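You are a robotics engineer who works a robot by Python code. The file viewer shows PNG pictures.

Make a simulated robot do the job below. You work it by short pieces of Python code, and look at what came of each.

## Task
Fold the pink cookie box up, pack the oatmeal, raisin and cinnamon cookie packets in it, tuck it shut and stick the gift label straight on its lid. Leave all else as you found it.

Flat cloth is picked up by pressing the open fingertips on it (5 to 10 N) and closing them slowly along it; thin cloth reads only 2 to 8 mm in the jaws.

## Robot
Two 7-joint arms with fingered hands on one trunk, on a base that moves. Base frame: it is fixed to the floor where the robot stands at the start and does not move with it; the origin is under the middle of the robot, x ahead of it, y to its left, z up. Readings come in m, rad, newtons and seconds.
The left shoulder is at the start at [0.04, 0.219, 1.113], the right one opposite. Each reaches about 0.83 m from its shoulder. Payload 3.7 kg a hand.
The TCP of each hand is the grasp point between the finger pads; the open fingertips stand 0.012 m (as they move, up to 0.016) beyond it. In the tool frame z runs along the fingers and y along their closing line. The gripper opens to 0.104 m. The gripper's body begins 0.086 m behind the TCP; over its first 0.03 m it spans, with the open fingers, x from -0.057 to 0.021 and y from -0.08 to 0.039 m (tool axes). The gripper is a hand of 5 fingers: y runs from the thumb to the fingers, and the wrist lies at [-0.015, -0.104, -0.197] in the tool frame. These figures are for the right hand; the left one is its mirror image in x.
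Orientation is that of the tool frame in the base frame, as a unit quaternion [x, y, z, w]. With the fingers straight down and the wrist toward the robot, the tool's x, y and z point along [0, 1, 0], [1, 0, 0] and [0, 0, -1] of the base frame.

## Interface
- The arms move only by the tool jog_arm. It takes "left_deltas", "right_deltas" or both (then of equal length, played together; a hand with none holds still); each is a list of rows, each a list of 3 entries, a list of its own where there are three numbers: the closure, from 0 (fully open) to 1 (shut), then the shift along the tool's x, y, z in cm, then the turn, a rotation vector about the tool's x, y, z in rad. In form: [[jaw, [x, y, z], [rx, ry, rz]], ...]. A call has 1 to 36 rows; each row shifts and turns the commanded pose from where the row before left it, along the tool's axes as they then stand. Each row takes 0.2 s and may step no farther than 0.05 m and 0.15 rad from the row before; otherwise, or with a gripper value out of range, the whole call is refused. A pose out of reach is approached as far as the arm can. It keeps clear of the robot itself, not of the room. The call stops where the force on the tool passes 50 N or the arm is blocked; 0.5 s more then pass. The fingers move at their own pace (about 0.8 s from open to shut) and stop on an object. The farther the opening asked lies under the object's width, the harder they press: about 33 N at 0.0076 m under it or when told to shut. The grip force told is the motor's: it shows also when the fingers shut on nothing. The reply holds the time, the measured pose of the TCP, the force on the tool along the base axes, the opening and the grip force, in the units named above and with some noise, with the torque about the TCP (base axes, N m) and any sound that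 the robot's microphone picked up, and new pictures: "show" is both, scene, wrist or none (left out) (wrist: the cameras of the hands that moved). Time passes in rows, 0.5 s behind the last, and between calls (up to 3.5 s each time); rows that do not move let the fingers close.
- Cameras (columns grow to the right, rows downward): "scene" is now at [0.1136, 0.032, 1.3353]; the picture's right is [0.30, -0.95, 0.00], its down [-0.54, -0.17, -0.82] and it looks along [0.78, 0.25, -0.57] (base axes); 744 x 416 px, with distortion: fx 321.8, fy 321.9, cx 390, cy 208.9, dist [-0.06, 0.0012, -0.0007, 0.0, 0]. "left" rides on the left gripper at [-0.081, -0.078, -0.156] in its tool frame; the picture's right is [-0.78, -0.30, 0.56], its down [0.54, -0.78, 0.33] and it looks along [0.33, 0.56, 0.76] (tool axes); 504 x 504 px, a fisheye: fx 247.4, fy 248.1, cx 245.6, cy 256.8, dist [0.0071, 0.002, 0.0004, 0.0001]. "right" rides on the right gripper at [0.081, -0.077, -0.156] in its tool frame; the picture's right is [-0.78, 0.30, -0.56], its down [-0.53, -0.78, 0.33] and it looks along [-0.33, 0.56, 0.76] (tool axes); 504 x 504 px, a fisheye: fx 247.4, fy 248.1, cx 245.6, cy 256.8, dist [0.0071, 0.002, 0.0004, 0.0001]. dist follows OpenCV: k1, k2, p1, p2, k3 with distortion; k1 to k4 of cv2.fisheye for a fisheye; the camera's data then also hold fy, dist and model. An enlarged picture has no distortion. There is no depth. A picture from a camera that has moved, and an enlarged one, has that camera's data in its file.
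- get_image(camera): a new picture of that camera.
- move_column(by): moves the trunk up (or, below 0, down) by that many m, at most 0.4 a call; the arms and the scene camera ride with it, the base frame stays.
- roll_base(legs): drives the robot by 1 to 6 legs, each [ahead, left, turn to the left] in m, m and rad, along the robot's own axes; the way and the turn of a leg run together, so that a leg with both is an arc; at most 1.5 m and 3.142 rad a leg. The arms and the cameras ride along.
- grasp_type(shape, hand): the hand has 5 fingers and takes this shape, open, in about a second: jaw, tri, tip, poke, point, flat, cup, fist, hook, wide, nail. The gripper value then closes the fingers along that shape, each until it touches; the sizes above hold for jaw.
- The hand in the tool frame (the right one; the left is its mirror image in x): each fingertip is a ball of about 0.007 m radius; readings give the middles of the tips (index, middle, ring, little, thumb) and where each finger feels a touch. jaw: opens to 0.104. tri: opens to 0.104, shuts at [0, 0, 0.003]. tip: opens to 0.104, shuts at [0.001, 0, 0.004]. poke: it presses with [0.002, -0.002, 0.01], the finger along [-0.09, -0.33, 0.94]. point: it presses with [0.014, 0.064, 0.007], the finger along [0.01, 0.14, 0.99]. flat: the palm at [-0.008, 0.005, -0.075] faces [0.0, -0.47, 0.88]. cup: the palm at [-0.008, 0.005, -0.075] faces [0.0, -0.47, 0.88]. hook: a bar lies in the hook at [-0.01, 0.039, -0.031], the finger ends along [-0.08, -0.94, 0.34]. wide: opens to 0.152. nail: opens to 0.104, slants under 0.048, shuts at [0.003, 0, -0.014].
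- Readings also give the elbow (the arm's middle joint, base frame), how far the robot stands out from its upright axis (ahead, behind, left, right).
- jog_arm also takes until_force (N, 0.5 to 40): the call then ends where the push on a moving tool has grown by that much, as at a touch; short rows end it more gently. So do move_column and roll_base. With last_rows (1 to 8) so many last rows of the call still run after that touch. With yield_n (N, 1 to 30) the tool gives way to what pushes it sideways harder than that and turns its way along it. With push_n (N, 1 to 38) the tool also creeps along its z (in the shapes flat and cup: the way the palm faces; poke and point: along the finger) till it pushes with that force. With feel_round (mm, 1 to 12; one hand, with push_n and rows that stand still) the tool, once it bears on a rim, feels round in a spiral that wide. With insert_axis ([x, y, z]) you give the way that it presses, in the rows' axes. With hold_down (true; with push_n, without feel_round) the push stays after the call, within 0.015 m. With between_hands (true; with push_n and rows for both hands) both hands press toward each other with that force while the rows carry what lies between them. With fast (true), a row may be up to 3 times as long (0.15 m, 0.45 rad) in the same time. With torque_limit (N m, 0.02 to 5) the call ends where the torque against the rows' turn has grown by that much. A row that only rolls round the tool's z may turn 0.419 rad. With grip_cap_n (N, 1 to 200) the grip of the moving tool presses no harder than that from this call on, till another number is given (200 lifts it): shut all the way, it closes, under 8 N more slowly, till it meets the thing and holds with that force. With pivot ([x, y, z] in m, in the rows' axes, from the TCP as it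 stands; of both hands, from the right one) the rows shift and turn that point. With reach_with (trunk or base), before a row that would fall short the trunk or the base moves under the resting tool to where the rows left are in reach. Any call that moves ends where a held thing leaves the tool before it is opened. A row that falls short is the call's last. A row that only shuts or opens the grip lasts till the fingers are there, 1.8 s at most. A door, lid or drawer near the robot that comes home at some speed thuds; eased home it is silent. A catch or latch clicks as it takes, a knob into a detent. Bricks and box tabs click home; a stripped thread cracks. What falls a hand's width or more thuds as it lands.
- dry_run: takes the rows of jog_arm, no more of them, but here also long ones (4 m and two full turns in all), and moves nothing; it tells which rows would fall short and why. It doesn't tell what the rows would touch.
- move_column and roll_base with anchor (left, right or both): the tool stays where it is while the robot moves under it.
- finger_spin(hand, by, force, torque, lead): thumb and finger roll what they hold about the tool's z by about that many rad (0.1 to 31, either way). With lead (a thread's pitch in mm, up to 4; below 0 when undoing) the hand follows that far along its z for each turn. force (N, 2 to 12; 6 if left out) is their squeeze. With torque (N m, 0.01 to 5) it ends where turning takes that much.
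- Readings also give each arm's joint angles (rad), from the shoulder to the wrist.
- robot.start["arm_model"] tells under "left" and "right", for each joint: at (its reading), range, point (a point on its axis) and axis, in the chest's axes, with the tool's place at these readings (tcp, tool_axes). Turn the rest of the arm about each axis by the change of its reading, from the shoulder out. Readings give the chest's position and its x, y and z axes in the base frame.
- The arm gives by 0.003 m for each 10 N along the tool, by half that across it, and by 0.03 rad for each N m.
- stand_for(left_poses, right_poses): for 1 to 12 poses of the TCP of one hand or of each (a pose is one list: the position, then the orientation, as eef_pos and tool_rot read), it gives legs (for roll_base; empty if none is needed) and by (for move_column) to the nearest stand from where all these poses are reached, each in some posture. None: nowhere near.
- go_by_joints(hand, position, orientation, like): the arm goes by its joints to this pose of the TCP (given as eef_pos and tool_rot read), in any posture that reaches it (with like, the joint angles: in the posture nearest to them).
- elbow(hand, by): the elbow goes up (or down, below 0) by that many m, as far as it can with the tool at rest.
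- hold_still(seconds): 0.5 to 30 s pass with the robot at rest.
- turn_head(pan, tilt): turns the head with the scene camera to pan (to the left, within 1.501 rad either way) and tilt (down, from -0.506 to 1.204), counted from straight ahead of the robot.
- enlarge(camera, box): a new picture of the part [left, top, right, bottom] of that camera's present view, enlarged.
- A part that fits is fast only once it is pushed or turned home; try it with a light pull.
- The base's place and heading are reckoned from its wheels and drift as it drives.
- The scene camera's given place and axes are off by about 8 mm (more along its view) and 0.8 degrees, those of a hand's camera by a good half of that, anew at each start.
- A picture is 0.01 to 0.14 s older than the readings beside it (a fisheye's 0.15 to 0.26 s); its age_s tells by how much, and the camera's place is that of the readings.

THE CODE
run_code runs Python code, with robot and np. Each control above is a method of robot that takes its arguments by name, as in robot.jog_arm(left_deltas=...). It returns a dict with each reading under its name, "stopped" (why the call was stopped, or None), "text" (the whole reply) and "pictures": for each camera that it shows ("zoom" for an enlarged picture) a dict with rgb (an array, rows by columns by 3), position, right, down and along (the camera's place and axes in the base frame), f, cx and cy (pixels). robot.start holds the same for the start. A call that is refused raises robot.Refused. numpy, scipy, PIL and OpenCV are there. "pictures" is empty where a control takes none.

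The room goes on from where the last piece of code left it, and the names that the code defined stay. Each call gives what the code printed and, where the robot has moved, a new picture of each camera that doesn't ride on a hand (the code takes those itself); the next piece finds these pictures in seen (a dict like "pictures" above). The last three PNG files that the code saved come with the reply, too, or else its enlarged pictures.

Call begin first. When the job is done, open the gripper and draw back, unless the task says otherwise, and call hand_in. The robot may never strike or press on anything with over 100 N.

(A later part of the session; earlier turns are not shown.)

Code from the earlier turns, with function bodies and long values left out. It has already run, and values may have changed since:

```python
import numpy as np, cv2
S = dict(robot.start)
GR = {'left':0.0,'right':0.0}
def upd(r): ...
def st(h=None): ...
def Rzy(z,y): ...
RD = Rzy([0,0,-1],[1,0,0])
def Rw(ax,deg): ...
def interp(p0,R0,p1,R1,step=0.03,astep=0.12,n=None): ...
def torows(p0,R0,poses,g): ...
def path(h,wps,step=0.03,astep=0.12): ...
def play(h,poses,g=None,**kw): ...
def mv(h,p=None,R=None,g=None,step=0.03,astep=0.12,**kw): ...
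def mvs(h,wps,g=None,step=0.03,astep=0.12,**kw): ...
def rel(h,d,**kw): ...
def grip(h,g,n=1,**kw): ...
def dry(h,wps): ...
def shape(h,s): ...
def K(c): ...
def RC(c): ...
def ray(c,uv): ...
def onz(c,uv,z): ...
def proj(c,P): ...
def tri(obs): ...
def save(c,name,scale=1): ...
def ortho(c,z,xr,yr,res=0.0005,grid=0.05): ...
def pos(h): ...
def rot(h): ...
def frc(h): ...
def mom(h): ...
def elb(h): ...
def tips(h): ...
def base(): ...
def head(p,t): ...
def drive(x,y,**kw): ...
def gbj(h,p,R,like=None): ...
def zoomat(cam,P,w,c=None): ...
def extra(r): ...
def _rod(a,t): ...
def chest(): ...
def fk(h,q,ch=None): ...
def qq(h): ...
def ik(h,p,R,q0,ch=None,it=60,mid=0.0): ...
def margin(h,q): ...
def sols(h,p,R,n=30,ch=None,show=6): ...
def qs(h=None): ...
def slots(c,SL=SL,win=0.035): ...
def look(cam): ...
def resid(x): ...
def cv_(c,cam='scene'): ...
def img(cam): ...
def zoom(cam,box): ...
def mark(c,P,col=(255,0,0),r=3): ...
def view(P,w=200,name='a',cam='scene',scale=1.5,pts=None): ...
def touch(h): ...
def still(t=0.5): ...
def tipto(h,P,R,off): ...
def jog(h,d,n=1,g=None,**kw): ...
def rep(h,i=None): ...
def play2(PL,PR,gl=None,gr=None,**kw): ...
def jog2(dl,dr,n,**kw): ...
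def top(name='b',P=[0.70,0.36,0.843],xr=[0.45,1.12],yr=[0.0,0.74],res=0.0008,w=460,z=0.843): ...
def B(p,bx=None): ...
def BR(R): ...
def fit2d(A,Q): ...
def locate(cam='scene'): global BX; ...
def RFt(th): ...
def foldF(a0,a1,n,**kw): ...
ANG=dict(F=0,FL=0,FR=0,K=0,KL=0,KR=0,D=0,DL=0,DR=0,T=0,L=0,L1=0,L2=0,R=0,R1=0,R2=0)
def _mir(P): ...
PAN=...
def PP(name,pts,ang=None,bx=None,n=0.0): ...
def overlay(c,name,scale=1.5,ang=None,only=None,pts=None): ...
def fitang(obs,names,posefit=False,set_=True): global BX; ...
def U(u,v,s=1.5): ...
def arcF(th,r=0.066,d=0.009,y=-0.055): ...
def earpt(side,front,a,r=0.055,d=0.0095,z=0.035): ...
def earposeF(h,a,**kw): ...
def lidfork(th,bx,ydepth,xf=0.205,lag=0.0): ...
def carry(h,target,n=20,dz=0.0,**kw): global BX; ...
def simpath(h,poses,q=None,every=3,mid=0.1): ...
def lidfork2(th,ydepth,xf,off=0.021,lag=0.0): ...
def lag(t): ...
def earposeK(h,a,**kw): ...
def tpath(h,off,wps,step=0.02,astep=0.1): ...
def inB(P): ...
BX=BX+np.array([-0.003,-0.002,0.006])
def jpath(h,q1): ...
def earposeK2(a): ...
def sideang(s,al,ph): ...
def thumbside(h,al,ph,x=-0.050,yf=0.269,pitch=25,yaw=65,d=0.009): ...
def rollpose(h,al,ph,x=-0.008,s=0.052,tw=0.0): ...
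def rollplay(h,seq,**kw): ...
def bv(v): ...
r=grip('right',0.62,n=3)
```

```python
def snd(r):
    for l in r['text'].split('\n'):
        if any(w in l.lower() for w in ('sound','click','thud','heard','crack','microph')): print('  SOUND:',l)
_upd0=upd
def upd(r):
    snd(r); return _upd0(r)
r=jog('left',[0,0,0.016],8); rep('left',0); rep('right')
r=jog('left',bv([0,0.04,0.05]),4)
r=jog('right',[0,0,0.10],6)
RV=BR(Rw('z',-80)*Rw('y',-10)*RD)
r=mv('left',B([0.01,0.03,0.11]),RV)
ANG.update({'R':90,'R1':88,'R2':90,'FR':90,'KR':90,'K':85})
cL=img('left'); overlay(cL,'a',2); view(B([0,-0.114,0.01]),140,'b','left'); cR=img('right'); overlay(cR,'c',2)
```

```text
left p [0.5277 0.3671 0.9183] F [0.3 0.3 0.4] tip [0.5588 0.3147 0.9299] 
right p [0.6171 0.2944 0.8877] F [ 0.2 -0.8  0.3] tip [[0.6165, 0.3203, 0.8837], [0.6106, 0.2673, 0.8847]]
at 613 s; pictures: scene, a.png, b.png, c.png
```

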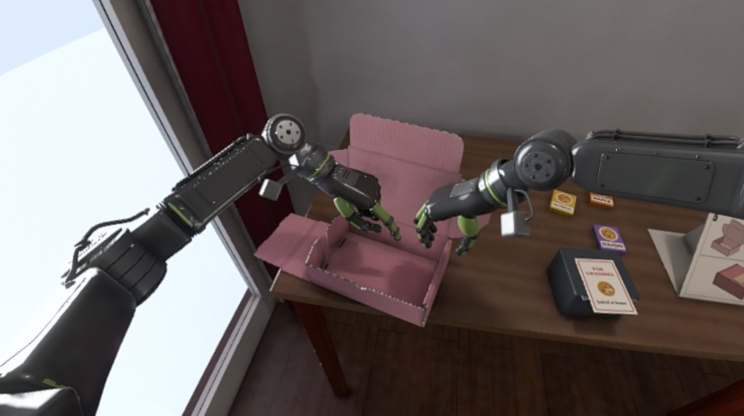

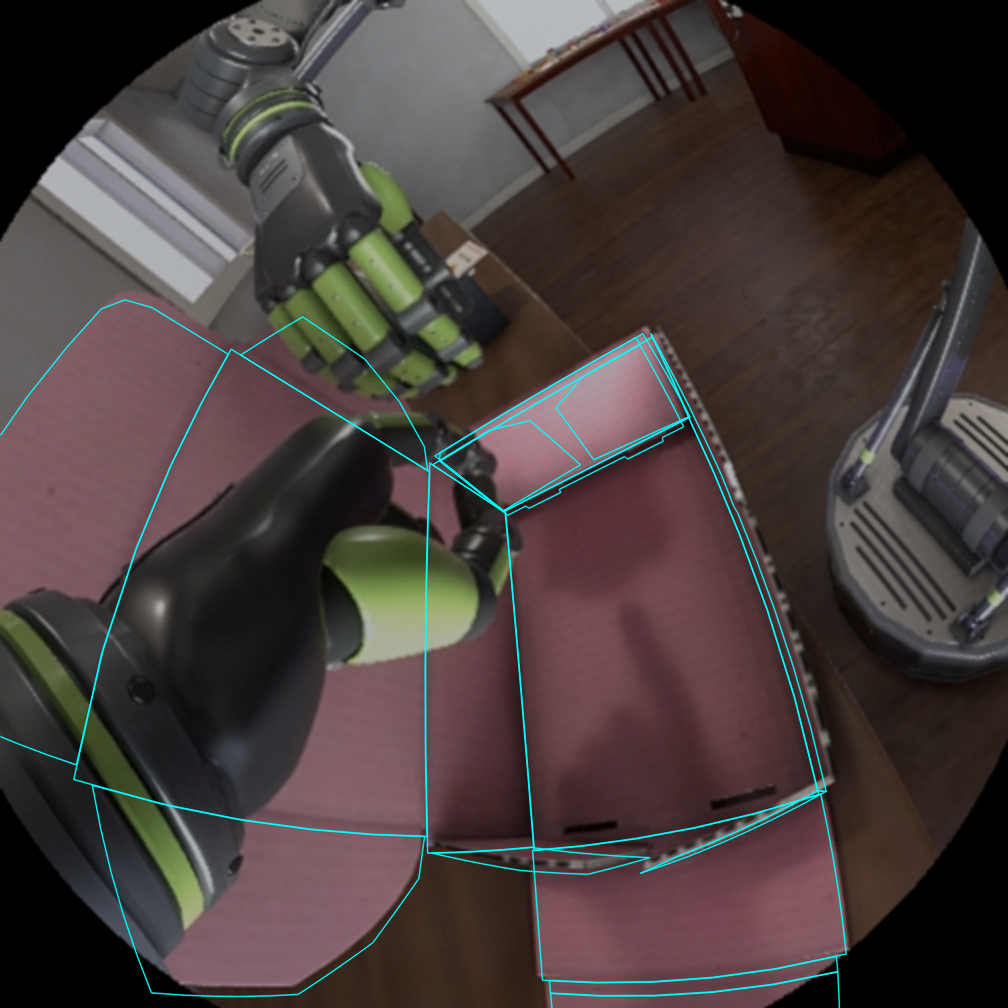

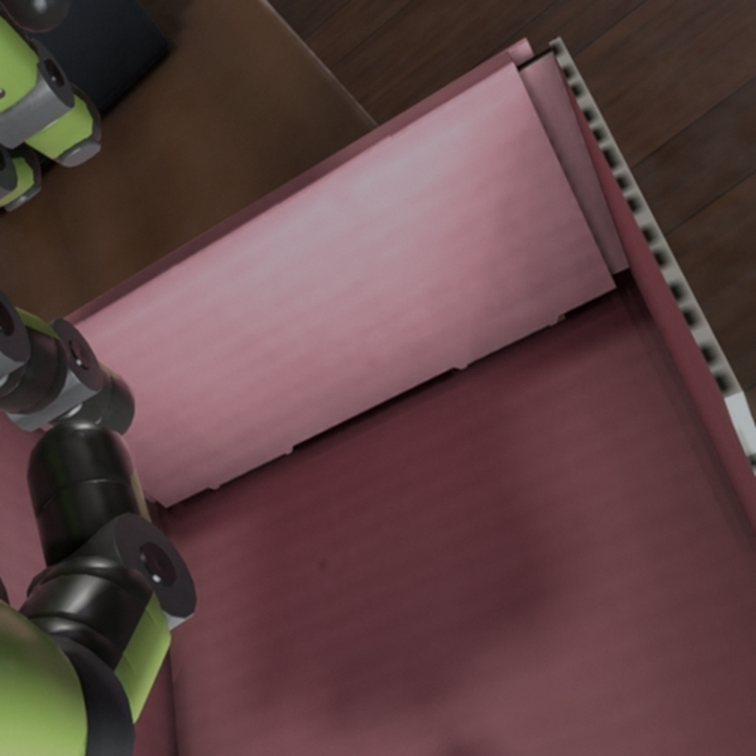

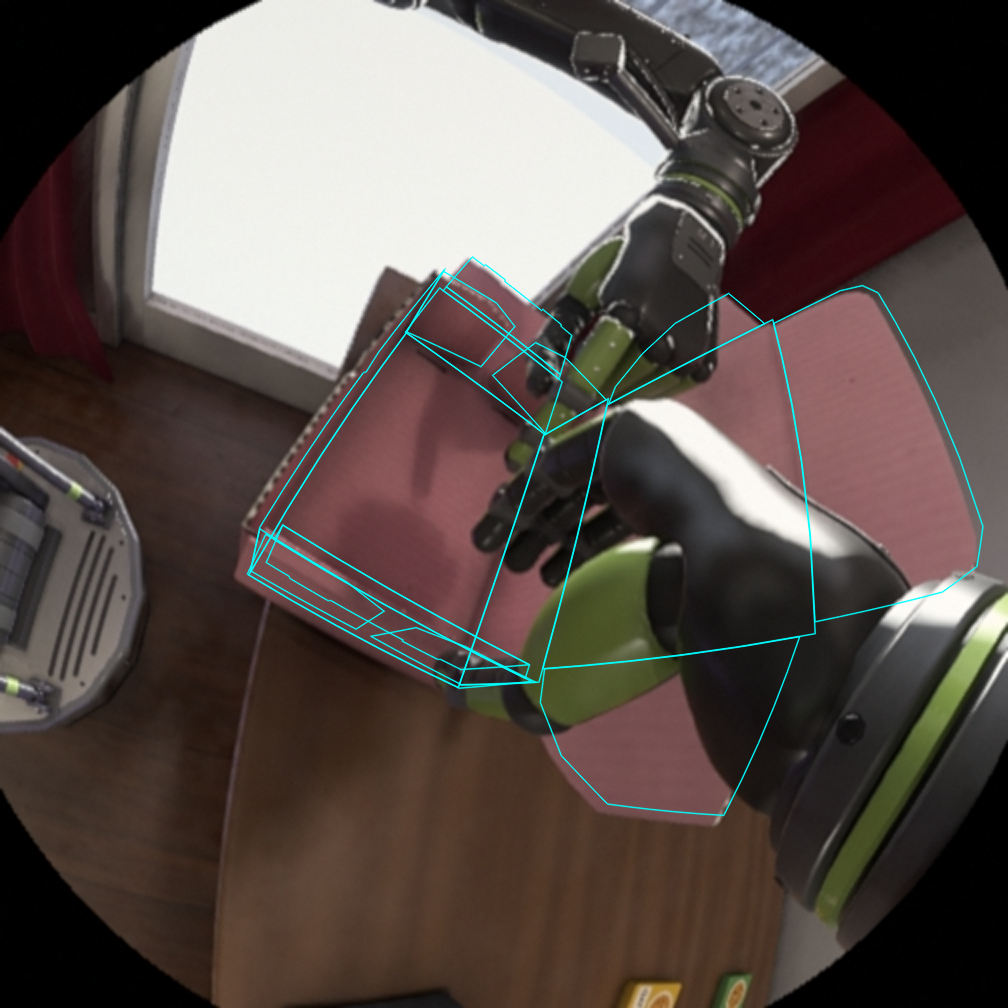

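```python
z1=view(B([-0.04,-0.114,0.0]),50,'a','left'); z2=view(B([0.04,-0.114,0.0]),50,'b','left')
r=mv('right',[0.58,0.12,1.05],Rw('z',50)*RD)
r=mv('left',B([-0.02,0.12,0.16]),BR(Rw('z',-60)*RD))
cS=view(B([0,0,0.04]),230,'c')
```

```text
at 616 s; pictures: scene, a.png, b.png, c.png
```

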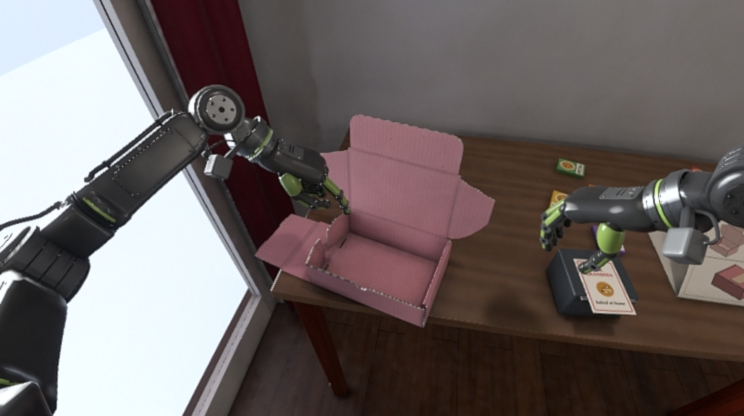

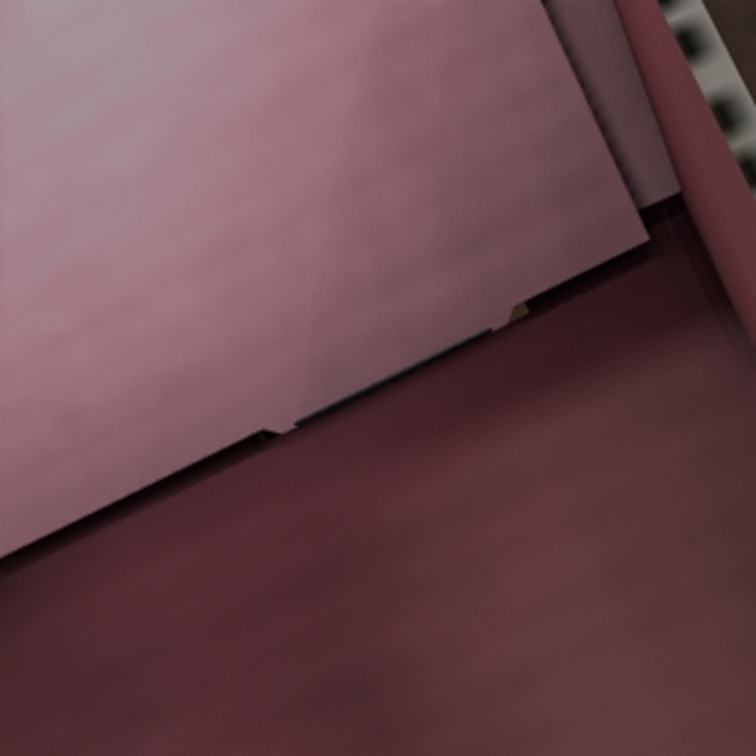

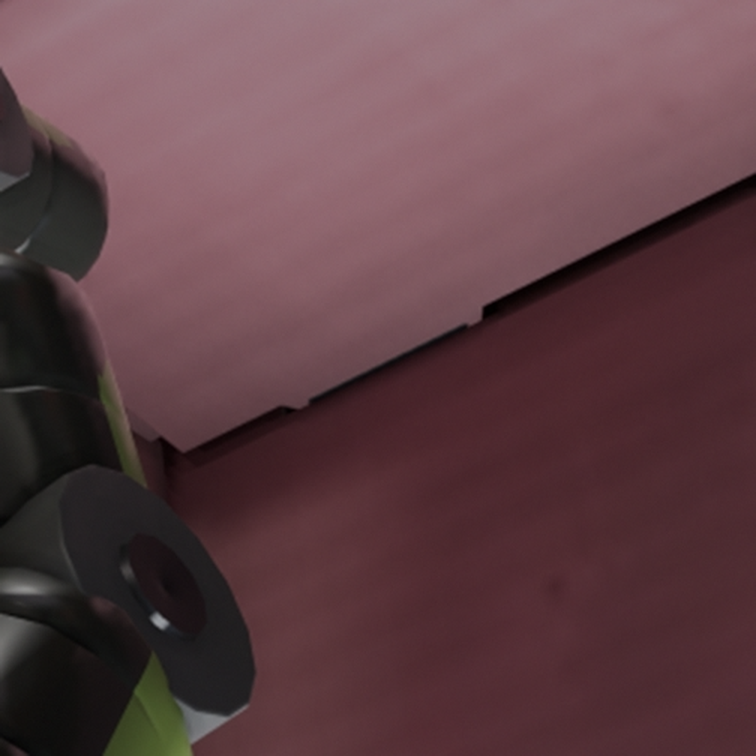

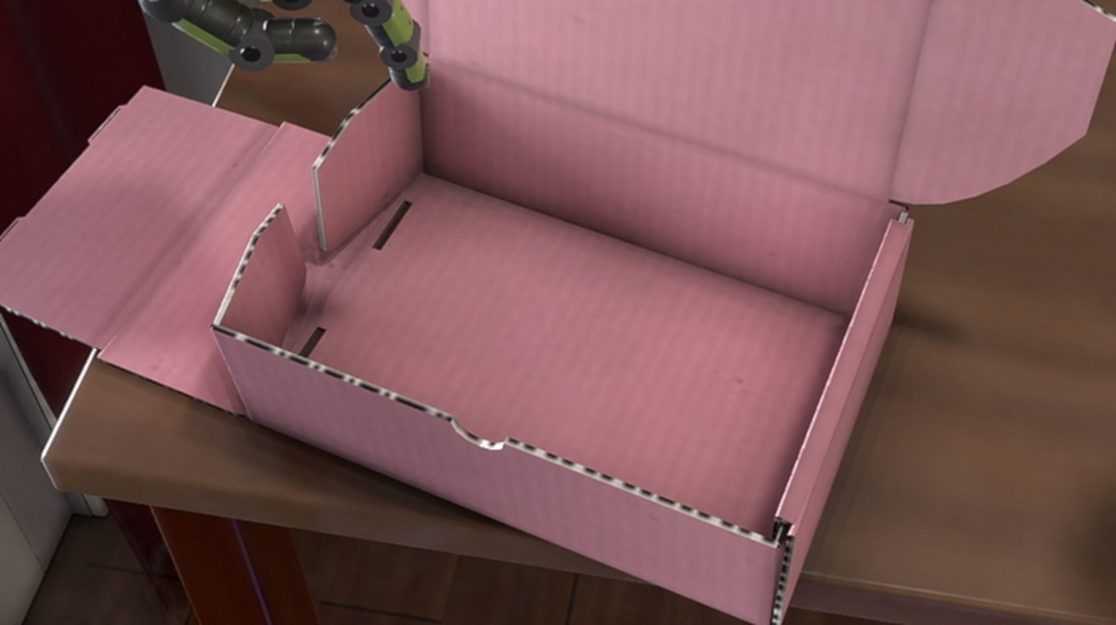

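```python
_l=[(-0.0775,0.1223),(-0.0775,0.199),(0.0775,0.199),(0.0775,0.1223)]
PAN['L']=('B',(0,0.1223),(0,1),_l); PAN['R']=('B',(0,-0.1223),(0,-1),_mir(_l)); ANG.update({'R':90,'R1':88,'R2':92})
fitang([(cS,U(392,225),'B',(0.0405,0.1143)),(cS,U(143,86),'L2',(0.071,0.2805)),(cS,U(283,122),'L',(0.0775,0.199)),(cS,U(98,359),'L',(-0.0775,0.199)),(cS,U(777,545),'F',(-0.1545,-0.118)),(cS,U(215,327),'F',(-0.1545,0.118)),(cS,U(790,539),'R',(-0.0775,-0.199)),(cS,U(912,221),'R',(0.0775,-0.199)),(cS,U(906,205),'K',(0.1545,-0.118)),(cS,U(279,205),'FL',(-0.136,0.19)),(cS,U(314,167),'KL',(0.136,0.19))],['F','K','FL','KL'],True)
CMD={}
def play(h,poses,g=None,cont=False,**kw):
    if g is None: g=GR[h]
    p0,R0=CMD[h] if (cont and h in CMD) else (pos(h),rot(h))
    rows=torows(p0,R0,poses,g); GR[h]=rows[-1][0]; CMD[h]=poses[-1]
    for i in range(0,len(rows),36):
        r=upd(robot.jog_arm(**{h+'_deltas':rows[i:i+36]},**kw))
        if r['stopped']: print('stopped:',r['stopped'][:100]); CMD.pop(h,None); break
    return r
r=mv('left',B([-0.06,0.25,0.16]),BR(Rw('z',-45)*RD))
shape('right','tip'); grip('right',0.5,grip_cap_n=200); shape('left','nail'); grip('left',0.55)
RRs=BR(Rw('z',55)*RD); P=B([0.003,-0.042,0.012])
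r=mvs('right',[(P+[0,0,0.13],RRs),(P+[0,0,0.008],RRs)])
r=grip('right',0.5,n=8,push_n=24,hold_down=True); rep('right'); print(inB(tips('right'))[[0,4]])
p,R=thumbside('left',0,0,d=0.014,yaw=48); back=-R.apply([0,1,0]); back[2]=0; back/=np.linalg.norm(back)
wps=[(p+back*0.035+[0,0,0.07],R),(p+back*0.035,R),(p,R)]
print(dry('left',wps+[thumbside('left',a,20,yaw=55) for a in (30,60,90)]).split('\n')[0])
q=simpath('left',path('left',wps),every=3)
overlay(zoomat('scene',B([0.0,0.1,0.04]),260),'a')
```

```text
{'F': 84.9, 'K': 84.1, 'FL': 77.6, 'KL': 80.3} box [0.634  0.4122] yaw -12.8 res mm [0.8 0.4 0.9 1.  0.2 2.1 1.7 0.6 0.6 0.5 0.2]
right p [0.626  0.3693 0.8553] F [-1.2 -4.7 23.5] tip [[0.6507, 0.391, 0.8518], [0.6004, 0.3446, 0.8517]] right: [[0.003, 0.0342, 0.0119], -, -, -, [0.0037, -0.0398, 0.011]]
[[ 0.021  -0.017   0.0088]
 [-0.0178 -0.0735  0.0087]]
every row is in reach
0 [ 0.91  1.12 -0.79  1.42  1.87 -1.22 -0.95] e 0.000 elb [0.29 0.81 1.13] wr [0.58 0.79 1.16]
3 [ 0.59  0.94 -0.46  1.08  2.09 -1.25 -1.46] e 0.000 elb [0.29 0.78 1.06] wr [0.57 0.85 1.03]
6 [ 0.55  0.76 -0.31  0.87  1.92 -1.33 -1.62] e 0.000 elb [0.3  0.75 1.02] wr [0.57 0.85 0.96]
8 [ 0.56  0.69 -0.27  0.91  1.83 -1.3  -1.56] e 0.000 elb [0.31 0.73 1.01] wr [0.59 0.82 0.96]
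at 627 s; pictures: scene, a.png
```

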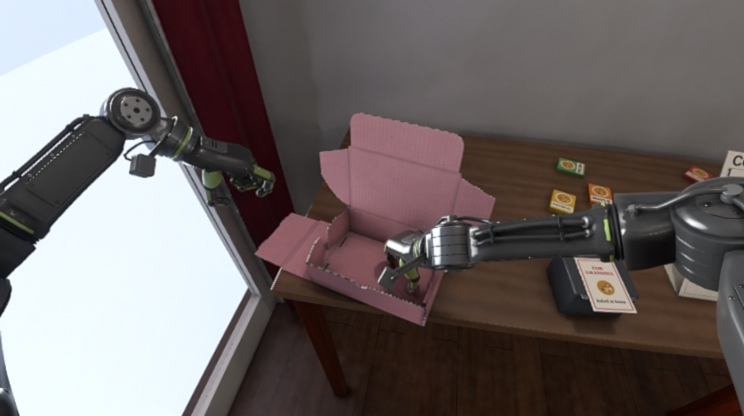

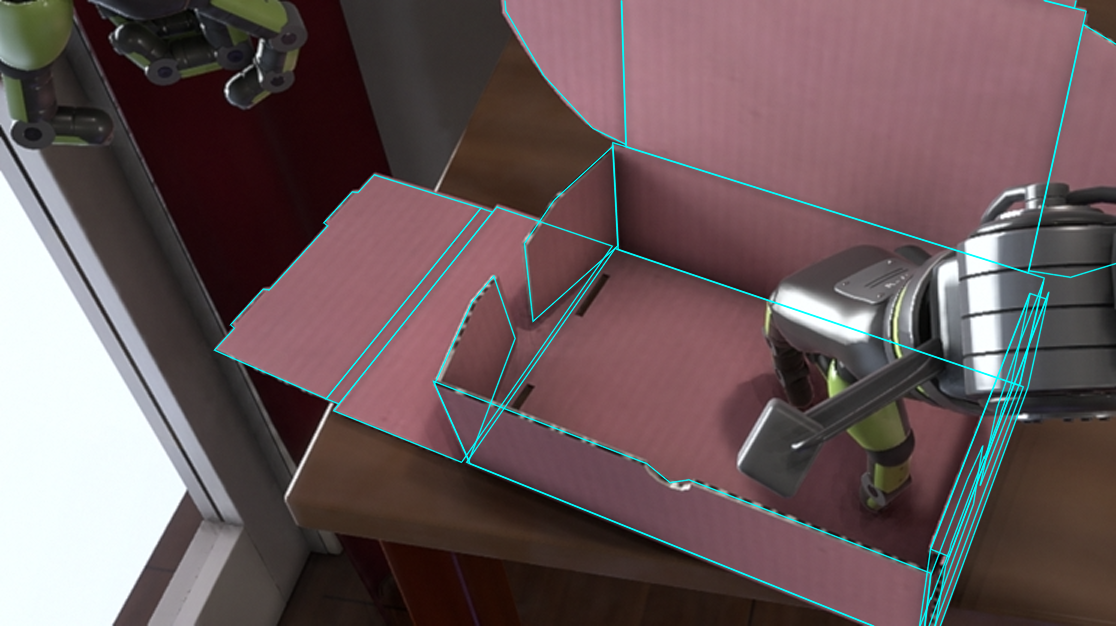

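```python
r=mvs('left',wps[:2],step=0.02)
r=mv('left',p,R,step=0.007,until_force=3); rep('left',4)
def TL(a,f,**k): return thumbside('left',a,f,yf=0.269-0.003*min(1,a/30),yaw=np.interp(a,[0,70],[48,65]),pitch=np.interp(a,[55,90],[25,18]),**k)
r=play('left',[TL(a,min(20,0.6*a)) for a in np.linspace(0,60,16)]); rep('left',4)
overlay(zoomat('scene',B([0.0,0.1,0.06]),260),'a',ang=sideang('L',60,20))
r=play('left',[TL(a,20) for a in np.linspace(64,90,7)]+[TL(90,f) for f in (28,36,44)],cont=True); still(0.5); rep('left',4)
an={**sideang('L',90,44),'FL':90,'KL':90}
overlay(img('right'),'b',2,ang=an)
r=play('left',[TL(a,f) for a,f in [(90,30),(84,20),(76,15),(68,10),(60,6),(53,4)]],cont=True)
r=jog('left',bv([0,0.01,0.06]),4); rep('left',4)
cR=img('right'); overlay(cR,'c',2,ang=sideang('L',54,6))
```

```text
left p [0.6631 0.6572 0.8267] F [-0.  -0.1 -0.4] tip [0.6463 0.6865 0.8272] 
left p [0.6366 0.5684 0.9757] F [ 0.8  1.  -0.3] tip [0.6279 0.6005 0.9767] left: [-, -, -, -, [-0.0085, -0.0259, -0.0079]]
left p [0.6113 0.4722 0.9726] F [0.8 0.4 0.4] tip [0.6037 0.5048 0.9777] left: [-, -, -, -, [-0.0069, -0.0265, -0.0088]]
left p [0.6439 0.608  1.0165] F [-0.8 -0.5  1.2] tip [0.6338 0.6409 1.0167]
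at 642 s; pictures: scene, a.png, b.png, c.png
```

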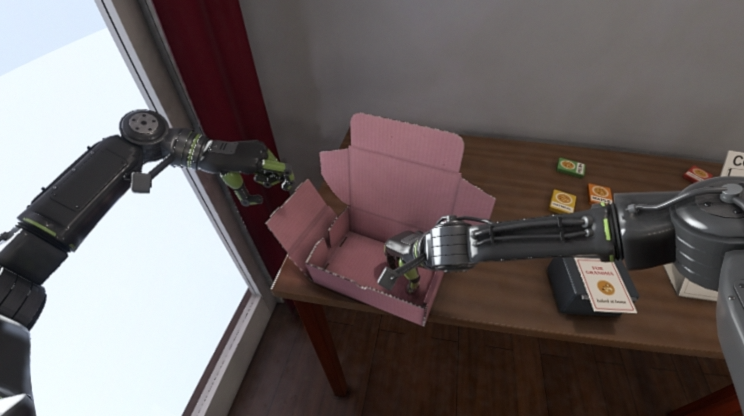

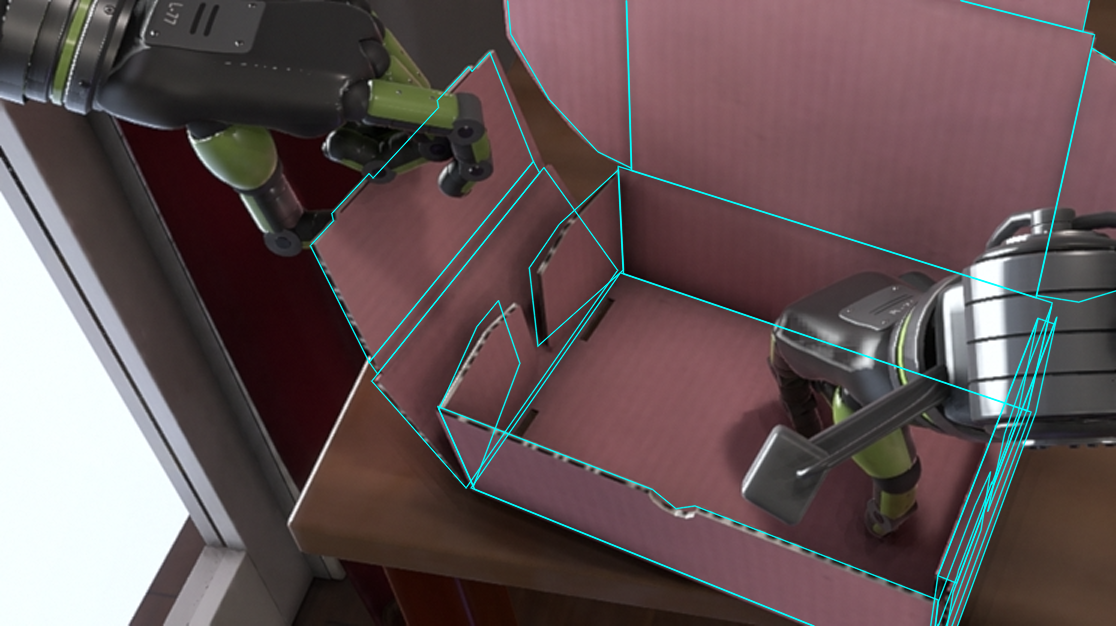

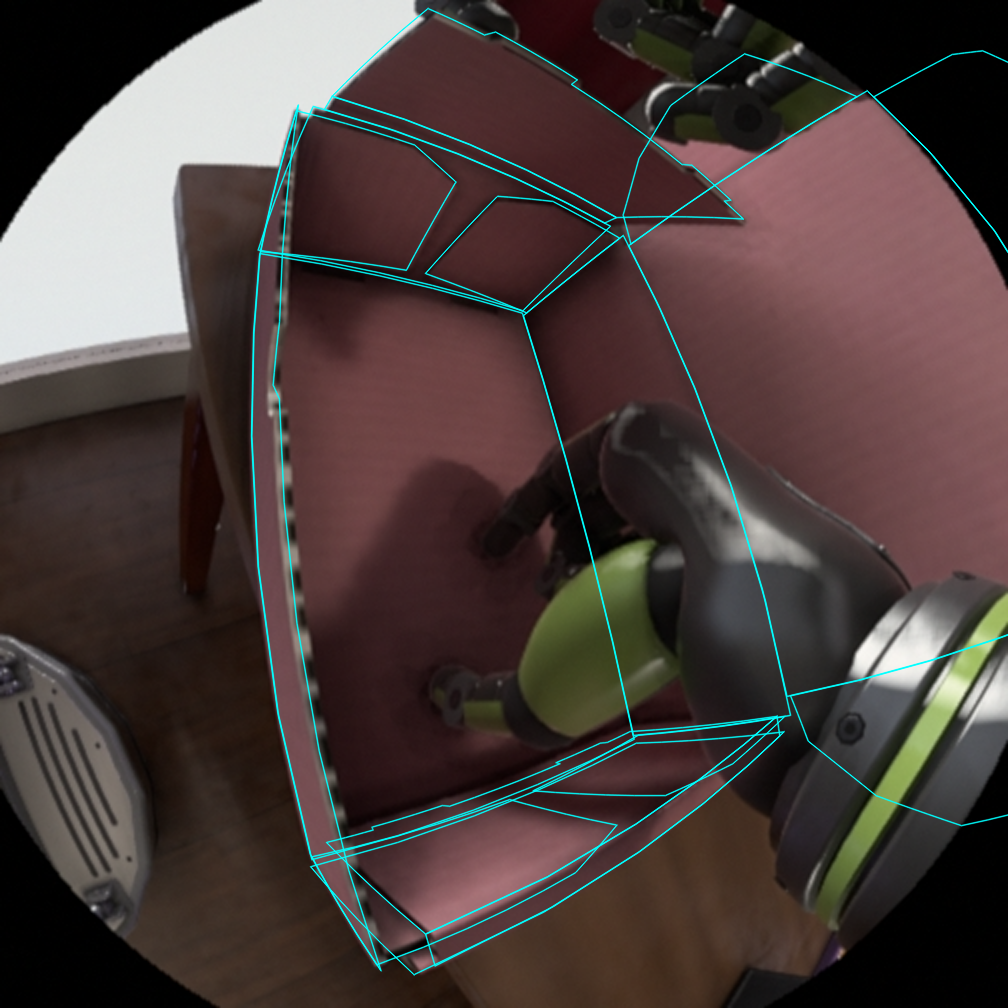

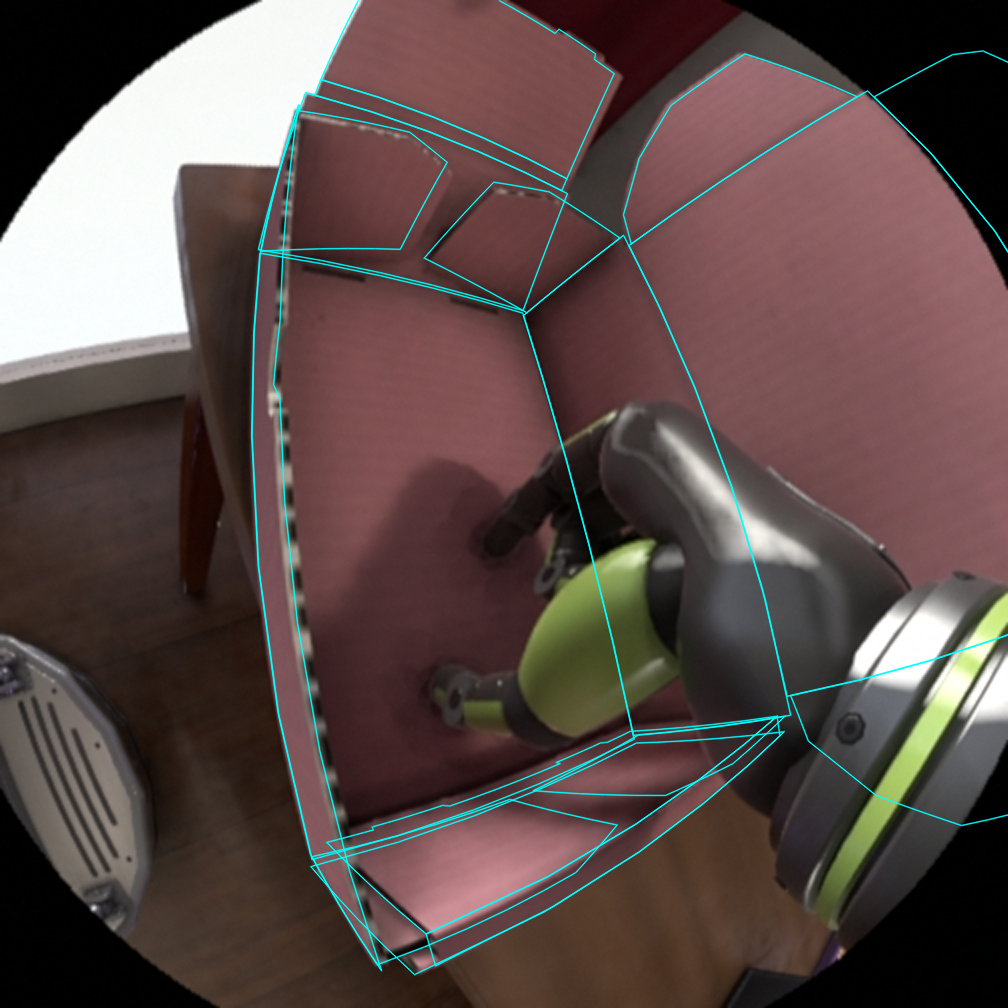

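```python
ANG.update(sideang('L',55,6))
def rollpose2(h,al,t1,t2,s,zt=None,x=-0.008,pm=36,yaw=90):
    sg=-1 if h=='right' else 1
    a=np.radians(al); top_=np.array([-0.0767*np.cos(a),0.0767*np.sin(a)-0.0015])
    e1=np.radians(al-90+t1); H=top_+0.008*np.array([np.sin(e1),np.cos(e1)])
    e=np.radians(al-90+t1+t2); d=np.array([np.sin(e),np.cos(e)]); no=np.array([-np.cos(e),np.sin(e)])
    f=H+s*d+0.0088*no
    if zt is None:
        t=f-0.072*np.array([np.cos(np.radians(pm)),np.sin(np.radians(pm))]); t[0]=min(t[0],-0.0085)
    else: t=np.array([-0.0085,zt])
    v=f-t; D=np.linalg.norm(v); pitch=np.degrees(np.arctan2(v[1],v[0])); m=(f+t)/2
    R=BR(Rw('z',-sg*yaw)*Rw('y',-pitch)*RD)
    return B([x,sg*(0.1223-m[0]),m[1]])-R.apply([0,0,0.003]),R,float(np.clip(1-(D-0.0145)/0.104,0,1)),pitch
def rollplay2(h,ps,cont=True,step=0.008):
    g=GR[h]; poses=[];gg=[];p0,R0=CMD[h] if (cont and h in CMD) else (pos(h),rot(h))
    for p in ps:
        if abs(p[2]-g)>=0.031: g=p[2]
        seg=interp(p0,R0,p[0],p[1],step,0.1); poses+=seg; gg+=[g]*len(seg); p0,R0=p[0],p[1]
    return play(h,poses,gg,cont=cont)
h='left'
SA=[rollpose2(h,a,f/2,f/2,0.052,yaw=np.interp(a,[50,90],[75,90])) for a,f in [(52,6),(62,12),(70,16),(80,20),(90,22),(90,35),(90,48)]]
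SB=[rollpose2(h,90,*q) for q in [(30,25,0.040,0.068),(35,22,0.028,0.066),(42,20,0.018,0.064),(50,20,0.013,0.062),(60,20,0.013,0.060),(70,20,0.013,0.060),(80,20,0.013,0.060),(90,20,0.013,0.060)]]
SC=[rollpose2(h,90,*q) for q in [(88,28,0.025,0.057),(86,36,0.037,0.053),(85,45,0.046,0.048),(85,55,0.046,0.044),(85,65,0.046,0.040)]]
SD=[rollpose2(h,90,*q) for q in [(85,74,0.045,0.036),(85,82,0.045,0.033),(85,90,0.045,0.031)]]
for P,R,g,pt in SA+SB+SC+SD: print(inB(P),'g %.2f pitch %.0f'%(g,pt))
P,R=SA[0][:2]; Pa=P+bv([0,0.018,0.003])
print(dry('left',[(Pa+[0,0,0.06],R),(Pa,R)]+[q[:2] for q in (SA+SB+SC+SD)[::2]]).split('\n')[0])
q=simpath('left',path('left',[(Pa+[0,0,0.06],R),(Pa,R)])+[q[:2] for q in SA+SB+SC+SD],every=4)
```

```text
[-0.0084  0.24    0.0862] g 0.45 pitch 36
[-0.0083  0.215   0.1025] g 0.45 pitch 36
[-0.0082  0.1935  0.1109] g 0.45 pitch 36
[-0.0081  0.1661  0.116 ] g 0.45 pitch 36
[-0.008   0.1403  0.1158] g 0.45 pitch 36
[-0.008   0.1282  0.1117] g 0.45 pitch 36
[-0.008   0.1172  0.1051] g 0.45 pitch 36
[-0.008   0.1129  0.0922] g 0.56 pitch 48
[-0.008   0.1172  0.0871] g 0.66 pitch 50
[-0.008   0.1204  0.0825] g 0.73 pitch 52
[-0.008   0.1213  0.0794] g 0.76 pitch 52
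[-0.008   0.1197  0.0771] g 0.75 pitch 48
[-0.008   0.1183  0.0756] g 0.76 pitch 43
[-0.008   0.1172  0.0739] g 0.77 pitch 37
[-0.008   0.1165  0.0721] g 0.78 pitch 31
[-0.008   0.1104  0.0675] g 0.70 pitch 20
[-0.008   0.1051  0.0612] g 0.62 pitch 11
[-0.008   0.1024  0.0535] g 0.59 pitch 5
[-0.008   0.1045  0.0482] g 0.63 pitch 3
[-0.008   0.1073  0.0432] g 0.69 pitch 1
[-0.008   0.1105  0.0395] g 0.75 pitch 1
[-0.008   0.1133  0.0365] g 0.80 pitch 2
[-0.008   0.1163  0.0344] g 0.86 pitch 2
left hand would fall short: row 1, 2, 3, 4, 7, 8, 9 (row 1: the arm is stretched; short by 0.013 m and 0.052 rad; another posture of the arm reaches the last pose; with reach_with the robot looks for a place from which the rows are in reach)
0 [ 0.96  0.89 -0.67  1.05  2.18 -1.52 -1.4 ] e 0.000 elb [0.35 0.77 1.1 ] wr [0.64 0.81 1.13]
2 [ 1.33  0.56 -0.68  0.06  1.96 -1.98 -1.9 ] e 0.021 elb [0.44 0.69 1.16] wr [0.68 0.86 1.1 ]
3 [ 1.28  0.56 -0.62  0.06  1.9  -1.98 -1.95] e 0.028 elb [0.44 0.69 1.15] wr [0.67 0.86 1.07]
4 [ 1.23  0.55 -0.56  0.06  1.84 -1.98 -1.99] e 0.037 elb [0.43 0.69 1.13] wr [0.67 0.85 1.05]
5 [ 1.22  0.53 -0.51  0.06  1.8  -1.96 -2.  ] e 0.026 elb [0.44 0.69 1.13] wr [0.67 0.84 1.04]
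6 [ 1.24  0.49 -0.49  0.06  1.76 -1.98 -1.99] e 0.015 elb [0.44 0.68 1.13] wr [0.69 0.82 1.05]
7 [ 1.23  0.47 -0.66  0.13  1.93 -1.98 -1.95] e 0.004 elb [0.45 0.67 1.13] wr [0.7  0.8  1.05]
8 [ 1.16  0.48 -0.65  0.33  1.97 -1.96 -1.85] e 0.000 elb [0.44 0.67 1.11] wr [0.71 0.77 1.06]
12 [ 1.16  0.4  -1.23  0.19  2.63 -1.98 -1.99] e 0.006 elb [0.45 0.64 1.1 ] wr [0.71 0.73 0.99]
13 [ 1.16  0.35 -1.05  0.06  2.48 -1.98 -2.02] e 0.018 elb [0.45 0.63 1.1 ] wr [0.7  0.73 0.98]
14 [ 1.14  0.35 -0.93  0.06  2.39 -1.98 -2.01] e 0.027 elb [0.45 0.63 1.09] wr [0.7  0.74 0.98]
15 [ 1.13  0.35 -0.84  0.06  2.31 -1.98 -2.01] e 0.029 elb [0.45 0.63 1.09] wr [0.7  0.74 0.98]
16 [ 1.15  0.34 -0.79  0.06  2.19 -1.98 -2.03] e 0.019 elb [0.45 0.63 1.1 ] wr [0.7  0.74 0.98]
17 [ 1.19  0.32 -0.75  0.06  2.04 -1.98 -2.07] e 0.006 elb [0.46 0.62 1.11] wr [0.71 0.72 1.  ]
20 [ 1.    0.56 -0.79  0.87  1.91 -1.68 -1.64] e 0.000 elb [0.41 0.69 1.07] wr [0.7  0.68 1.06]
24 [ 1.06  0.62 -1.03  1.12  1.76 -1.5  -1.46] e 0.000 elb [0.41 0.7  1.09] wr [0.69 0.62 1.08]
27 [ 1.07  0.62 -1.06  1.06  1.8  -1.49 -1.52] e 0.000 elb [0.41 0.71 1.09] wr [0.69 0.63 1.07]
at 642 s; pictures: scene
```

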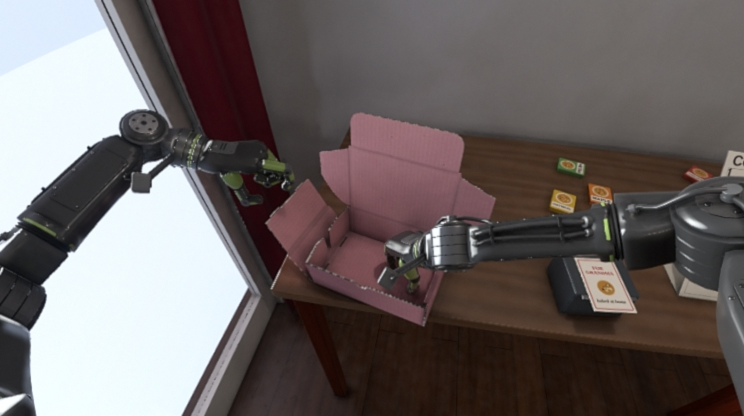

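```python
r=mv('left',[0.56,0.66,1.08],Rw('z',-55)*RD)
r=jog('right',[0,0,0.02],2); r=jog('right',[0,0,0.10],5)
shape('right','jaw'); grip('right',0.55)
R=BR(RD); P=PP('F',(-0.1545+0.022,-0.03))
r=mvs('right',[(P+[0,0,0.08],R)]); r=mv('right',P,R,step=0.015); r=grip('right',1.0,n=2,grip_cap_n=15); rep('right')
r=carry('right',[0.685,0.385,np.radians(13)],n=16,dz=0.001); rep('right')
r=grip('right',0.55,n=2,grip_cap_n=200); r=jog('right',[0,0,0.09],5)
BX=BX+[0,0,np.radians(-4)]
r=mv('right',[0.58,0.14,1.04],Rw('z',50)*RD)
shape('left','jaw'); grip('left',0.45); shape('right','tip'); grip('right',0.5)
cS=zoomat('scene',B([0.0,0.03,0.06]),250); overlay(cS,'b')
```

```text
right p [0.5487 0.4045 0.8992] F [ 0.2  0.7 -0.2] tip [[0.5605, 0.4062, 0.8965], [0.5452, 0.4061, 0.8976]] right: [[0.0061, 0.0057, 0.0027], [-0.0099, 0.0026, 0.0041], -, -, [-0.0002, 0.002, 0.0001]]
right p [0.6089 0.3406 0.8986] F [0.5 0.3 0.3] tip [[0.6193, 0.3483, 0.8967], [0.6046, 0.3405, 0.8966]] right: [[0.0073, 0.0079, 0.0029], [-0.0091, 0.0006, 0.0023], -, -, [-0.0014, 0.0016, 0.0016]]
at 669 s; pictures: scene, b.png
```

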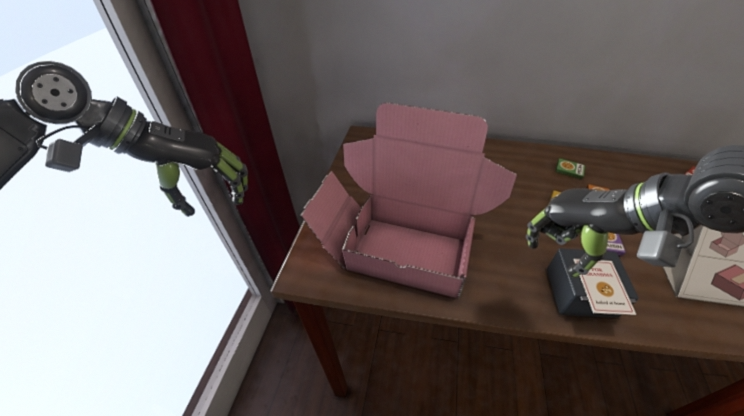

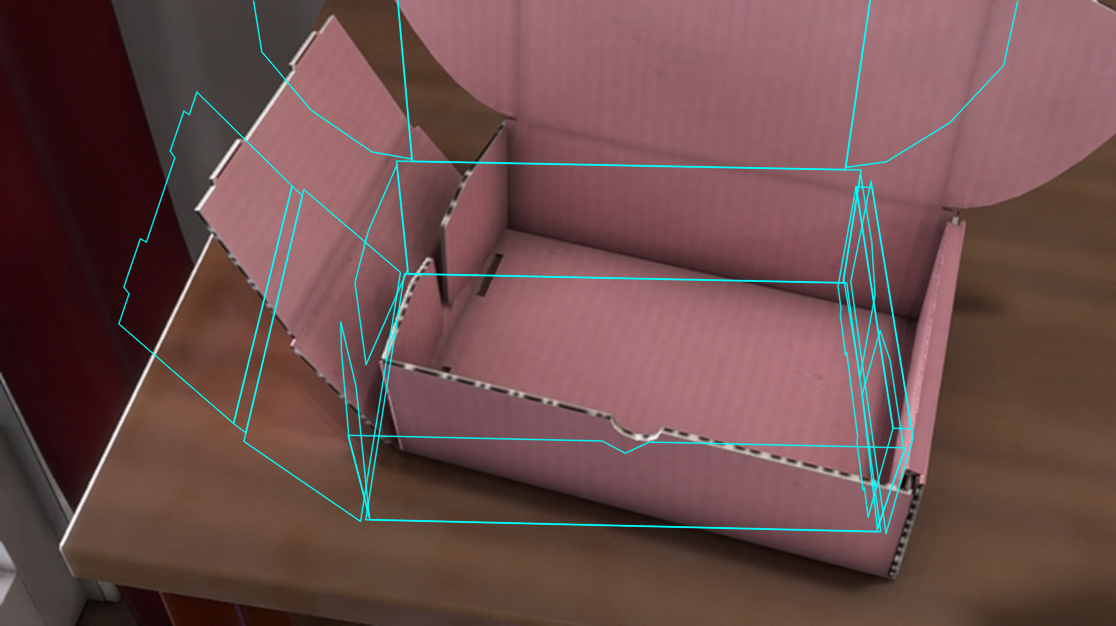

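```python
BX=np.array([0.69,0.36,-0.1])
fitang([(cS,U(491,274),'B',(0.0405,0.1143)),(cS,U(332,16),'L2',(0.071,0.2805)),(cS,U(197,209),'L2',(-0.071,0.2805)),(cS,U(293,345),'L',(-0.0775,0.199)),(cS,U(909,491),'F',(-0.1545,-0.118)),(cS,U(383,360),'F',(-0.1545,0.118)),(cS,U(921,486),'R',(-0.0775,-0.199)),(cS,U(963,224),'R',(0.0775,-0.199)),(cS,U(957,210),'K',(0.1545,-0.118)),(cS,U(506,121),'K',(0.1545,0.118)),(cS,U(893,577),'R',(-0.0775,-0.1223))],['F','K','L','L2'],True)
def mkroll(h='left'):
    SA=[rollpose2(h,a,f/2,f/2,0.052,yaw=np.interp(a,[50,90],[75,90])) for a,f in [(52,6),(62,12),(70,16),(80,20),(90,22),(90,35),(90,48)]]
    SB=[rollpose2(h,90,*q) for q in [(30,25,0.040,0.070),(35,22,0.028,0.070),(42,20,0.018,0.069),(50,20,0.013,0.067),(60,20,0.013,0.064),(70,20,0.013,0.061),(80,20,0.013,0.060),(90,20,0.013,0.060)]]
    SC=[rollpose2(h,90,*q) for q in [(88,28,0.025,0.057),(86,36,0.037,0.053),(85,45,0.046,0.048),(85,55,0.046,0.044),(85,65,0.046,0.040)]]
    SD=[rollpose2(h,90,*q) for q in [(85,74,0.045,0.036),(85,82,0.045,0.033),(85,90,0.045,0.031)]]
    return SA,SB,SC,SD
SA,SB,SC,SD=mkroll()
ch0=chest()
for db in ([0.08,0,-0.05],[0.11,0,-0.08]):
    ch=(ch0[0]+db,ch0[1]); q=np.array([0.9,0.8,-0.6,1.2,2.0,-1.4,-1.4]); out=[]
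    for P,R,_,_ in SA+SB+SC+SD:
        q,e=ik('left',P,R,q,ch,it=40,mid=0.1); out.append((round(e,3),round(margin('left',q),2)))
    print(db,out[::2]); sols('right',B([0.003,-0.042,0.012]),BR(Rw('z',55)*RD),n=4,ch=ch,show=1)
```

```text
{'F': 85.0, 'K': 84.9, 'L': 55.6, 'L2': 4.8} box [0.6955 0.3601] yaw -6.4 res mm [1.1 0.7 0.1 0.3 1.  1.5 1.2 0.7 1.1 2.1 1. ]
[0.08, 0, -0.05] [(np.float64(0.0), np.float64(0.44)), (np.float64(0.0), np.float64(0.39)), (np.float64(0.0), np.float64(0.37)), (np.float64(0.0), np.float64(0.43)), (np.float64(0.0), np.float64(0.35)), (np.float64(0.0), np.float64(0.33)), (np.float64(0.0), np.float64(0.37)), (np.float64(0.0), np.float64(0.45)), (np.float64(0.0), np.float64(0.55)), (np.float64(0.0), np.float64(0.6)), (np.float64(0.0), np.float64(0.64)), (np.float64(0.0), np.float64(0.65))]
[ 1.13  0.52 -1.37  1.8   0.91 -1.04  0.48] m 0.71 elbow [ 0.53 -0.04  1.04]
[0.11, 0, -0.08] [(np.float64(0.0), np.float64(0.48)), (np.float64(0.0), np.float64(0.42)), (np.float64(0.0), np.float64(0.41)), (np.float64(0.0), np.float64(0.46)), (np.float64(0.0), np.float64(0.4)), (np.float64(0.0), np.float64(0.38)), (np.float64(0.0), np.float64(0.42)), (np.float64(0.0), np.float64(0.47)), (np.float64(0.0), np.float64(0.55)), (np.float64(0.0), np.float64(0.6)), (np.float64(0.0), np.float64(0.64)), (np.float64(0.0), np.float64(0.65))]
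[ 1.2   0.56 -1.41  1.95  0.91 -1.1   0.6 ] m 0.57 elbow [ 0.56 -0.05  1.03]
at 669 s; pictures: none, as the robot has not moved
```

```python
r=jog('left',[-0.03,0,0.03],2); r=jog('right',[-0.03,0,0.05],3)
r=drive(0.228,0.305); r=upd(robot.move_column(by=-0.05)); head(0.1,0.85)
cS=zoomat('scene',B([0.0,0.03,0.06]),300); overlay(cS,'b'); st()
```

```text
base [0.2308 0.2981 0.0206] None
left p [0.6195 0.6526 1.0584] x [ 0.82  0.57 -0.  ] y [ 0.57 -0.82  0.01] z [ 0.   -0.01 -1.  ] F [-0.2233 -0.0108  0.3   ] gap 0.0571 gf 0.1 jaw
right p [0.6416 0.1337 1.0381] x [-0.76  0.64  0.  ] y [ 0.64  0.76 -0.  ] z [-0.  0. -1.] F [ 0.1319  0.0511 -0.1   ] gap 0.0494 gf 0.0 tip
at 675 s; pictures: scene, b.png
```

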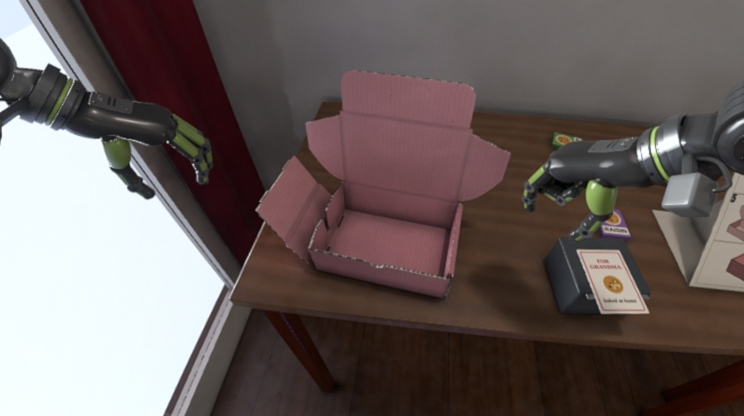

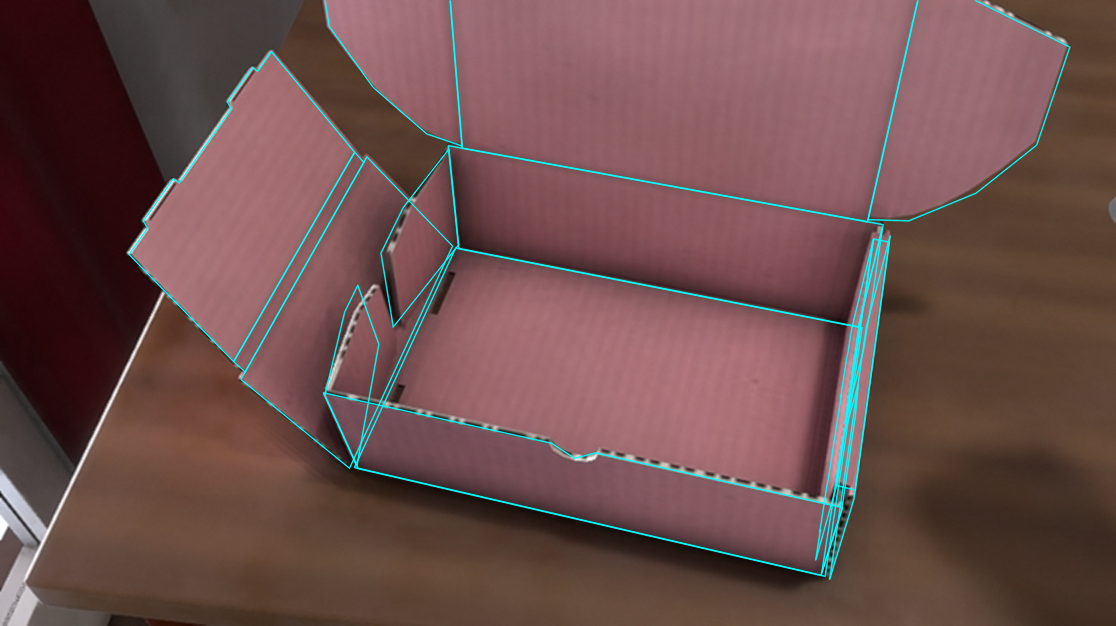

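```python
RRs=BR(Rw('z',55)*RD); P=B([0.003,-0.042,0.012])
r=mvs('right',[(P+[-0.01,0,0.13],RRs),(P+[0,0,0.008],RRs)])
r=grip('right',0.5,n=8,push_n=26,hold_down=True); rep('right')
P,R=SA[0][:2]; Pa=P+bv([0,0.018,0.003])
print(dry('left',[(Pa+[0,0,0.07],R),(Pa,R)]+[q[:2] for q in (SA+SB+SC+SD)[::2]]).split('\n')[0])
r=mvs('left',[(Pa+[0,0,0.07],R),(Pa,R)],step=0.02); print(inB(tips('left'))[[1,4]])
r=rollplay2('left',SA,cont=False,step=0.012); rep('left')
r=rollplay2('left',SB[:5]); rep('left'); st('left')
an={'L':90,'L1':60,'L2':20,'FL':90,'KL':90}; overlay(zoomat('scene',B([-0.04,0.11,0.07]),130),'a',ang=an)
r=rollplay2('left',SB[5:]); still(0.5); rep('left'); st('left'); print(inB(tips('left'))[[0,1,4]])
an={'L':90,'L1':90,'L2':20,'FL':90,'KL':90}; overlay(zoomat('scene',B([-0.04,0.11,0.07]),130),'b',ang=an); view(B([-0.06,0.115,0.075]),130,'c','left')
```

```text
right p [0.694  0.3221 0.8535] F [-1.3 -4.1 27.9] tip [[0.7149, 0.3458, 0.8502], [0.6704, 0.2955, 0.8499]] right: [[0.0028, 0.0338, 0.0121], -, -, -, [0.0025, -0.0388, 0.0106]]
every row is in reach
[[ 0.0108  0.2312  0.1072]
 [-0.0137  0.2862  0.0643]]
left p [0.7023 0.4769 0.9491] F [1.6 1.9 0.2] tip [[0.6929, 0.4464, 0.9678], [0.7059, 0.5047, 0.9243]] left: [[-0.0102, 0.0375, 0.0111], [0.0068, 0.035, 0.012], -, -, -]
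left p [0.7041 0.4817 0.9252] F [0.1 2.5 3.8] tip [[0.6965, 0.469, 0.9342], [0.704, 0.4897, 0.9168]] left: [[-0.0094, 0.0155, 0.0112], [0.012, 0.0159, 0.0105], -, -, [-0.0013, -0.0074, 0.0054]]
left p [0.7041 0.4817 0.9252] x [ 0.99 -0.11 -0.  ] y [-0.08 -0.7   0.71] z [-0.08 -0.7  -0.71] F [0.1047 2.4676 3.8   ] gap 0.0244 gf 5.5 jaw
left p [0.7023 0.4772 0.9182] F [-1.2  1.7  6.1] tip [[0.6942, 0.4617, 0.9234], [0.7044, 0.4912, 0.9067]] left: [[-0.006, 0.0116, 0.0095], -, [0.0309, 0.0101, 0.0079], -, [0.0005, -0.0119, 0.007]]
left p [0.7023 0.4772 0.9182] x [ 0.99 -0.11  0.01] y [-0.1  -0.85  0.52] z [-0.05 -0.52 -0.85] F [-1.203   1.7328  6.1   ] gap 0.0201 gf 1.0 jaw
[[-0.0127  0.1009  0.0804]
 [ 0.0046  0.1     0.081 ]
 [-0.0058  0.1313  0.0637]]
at 691 s; pictures: scene, a.png, b.png, c.png
```

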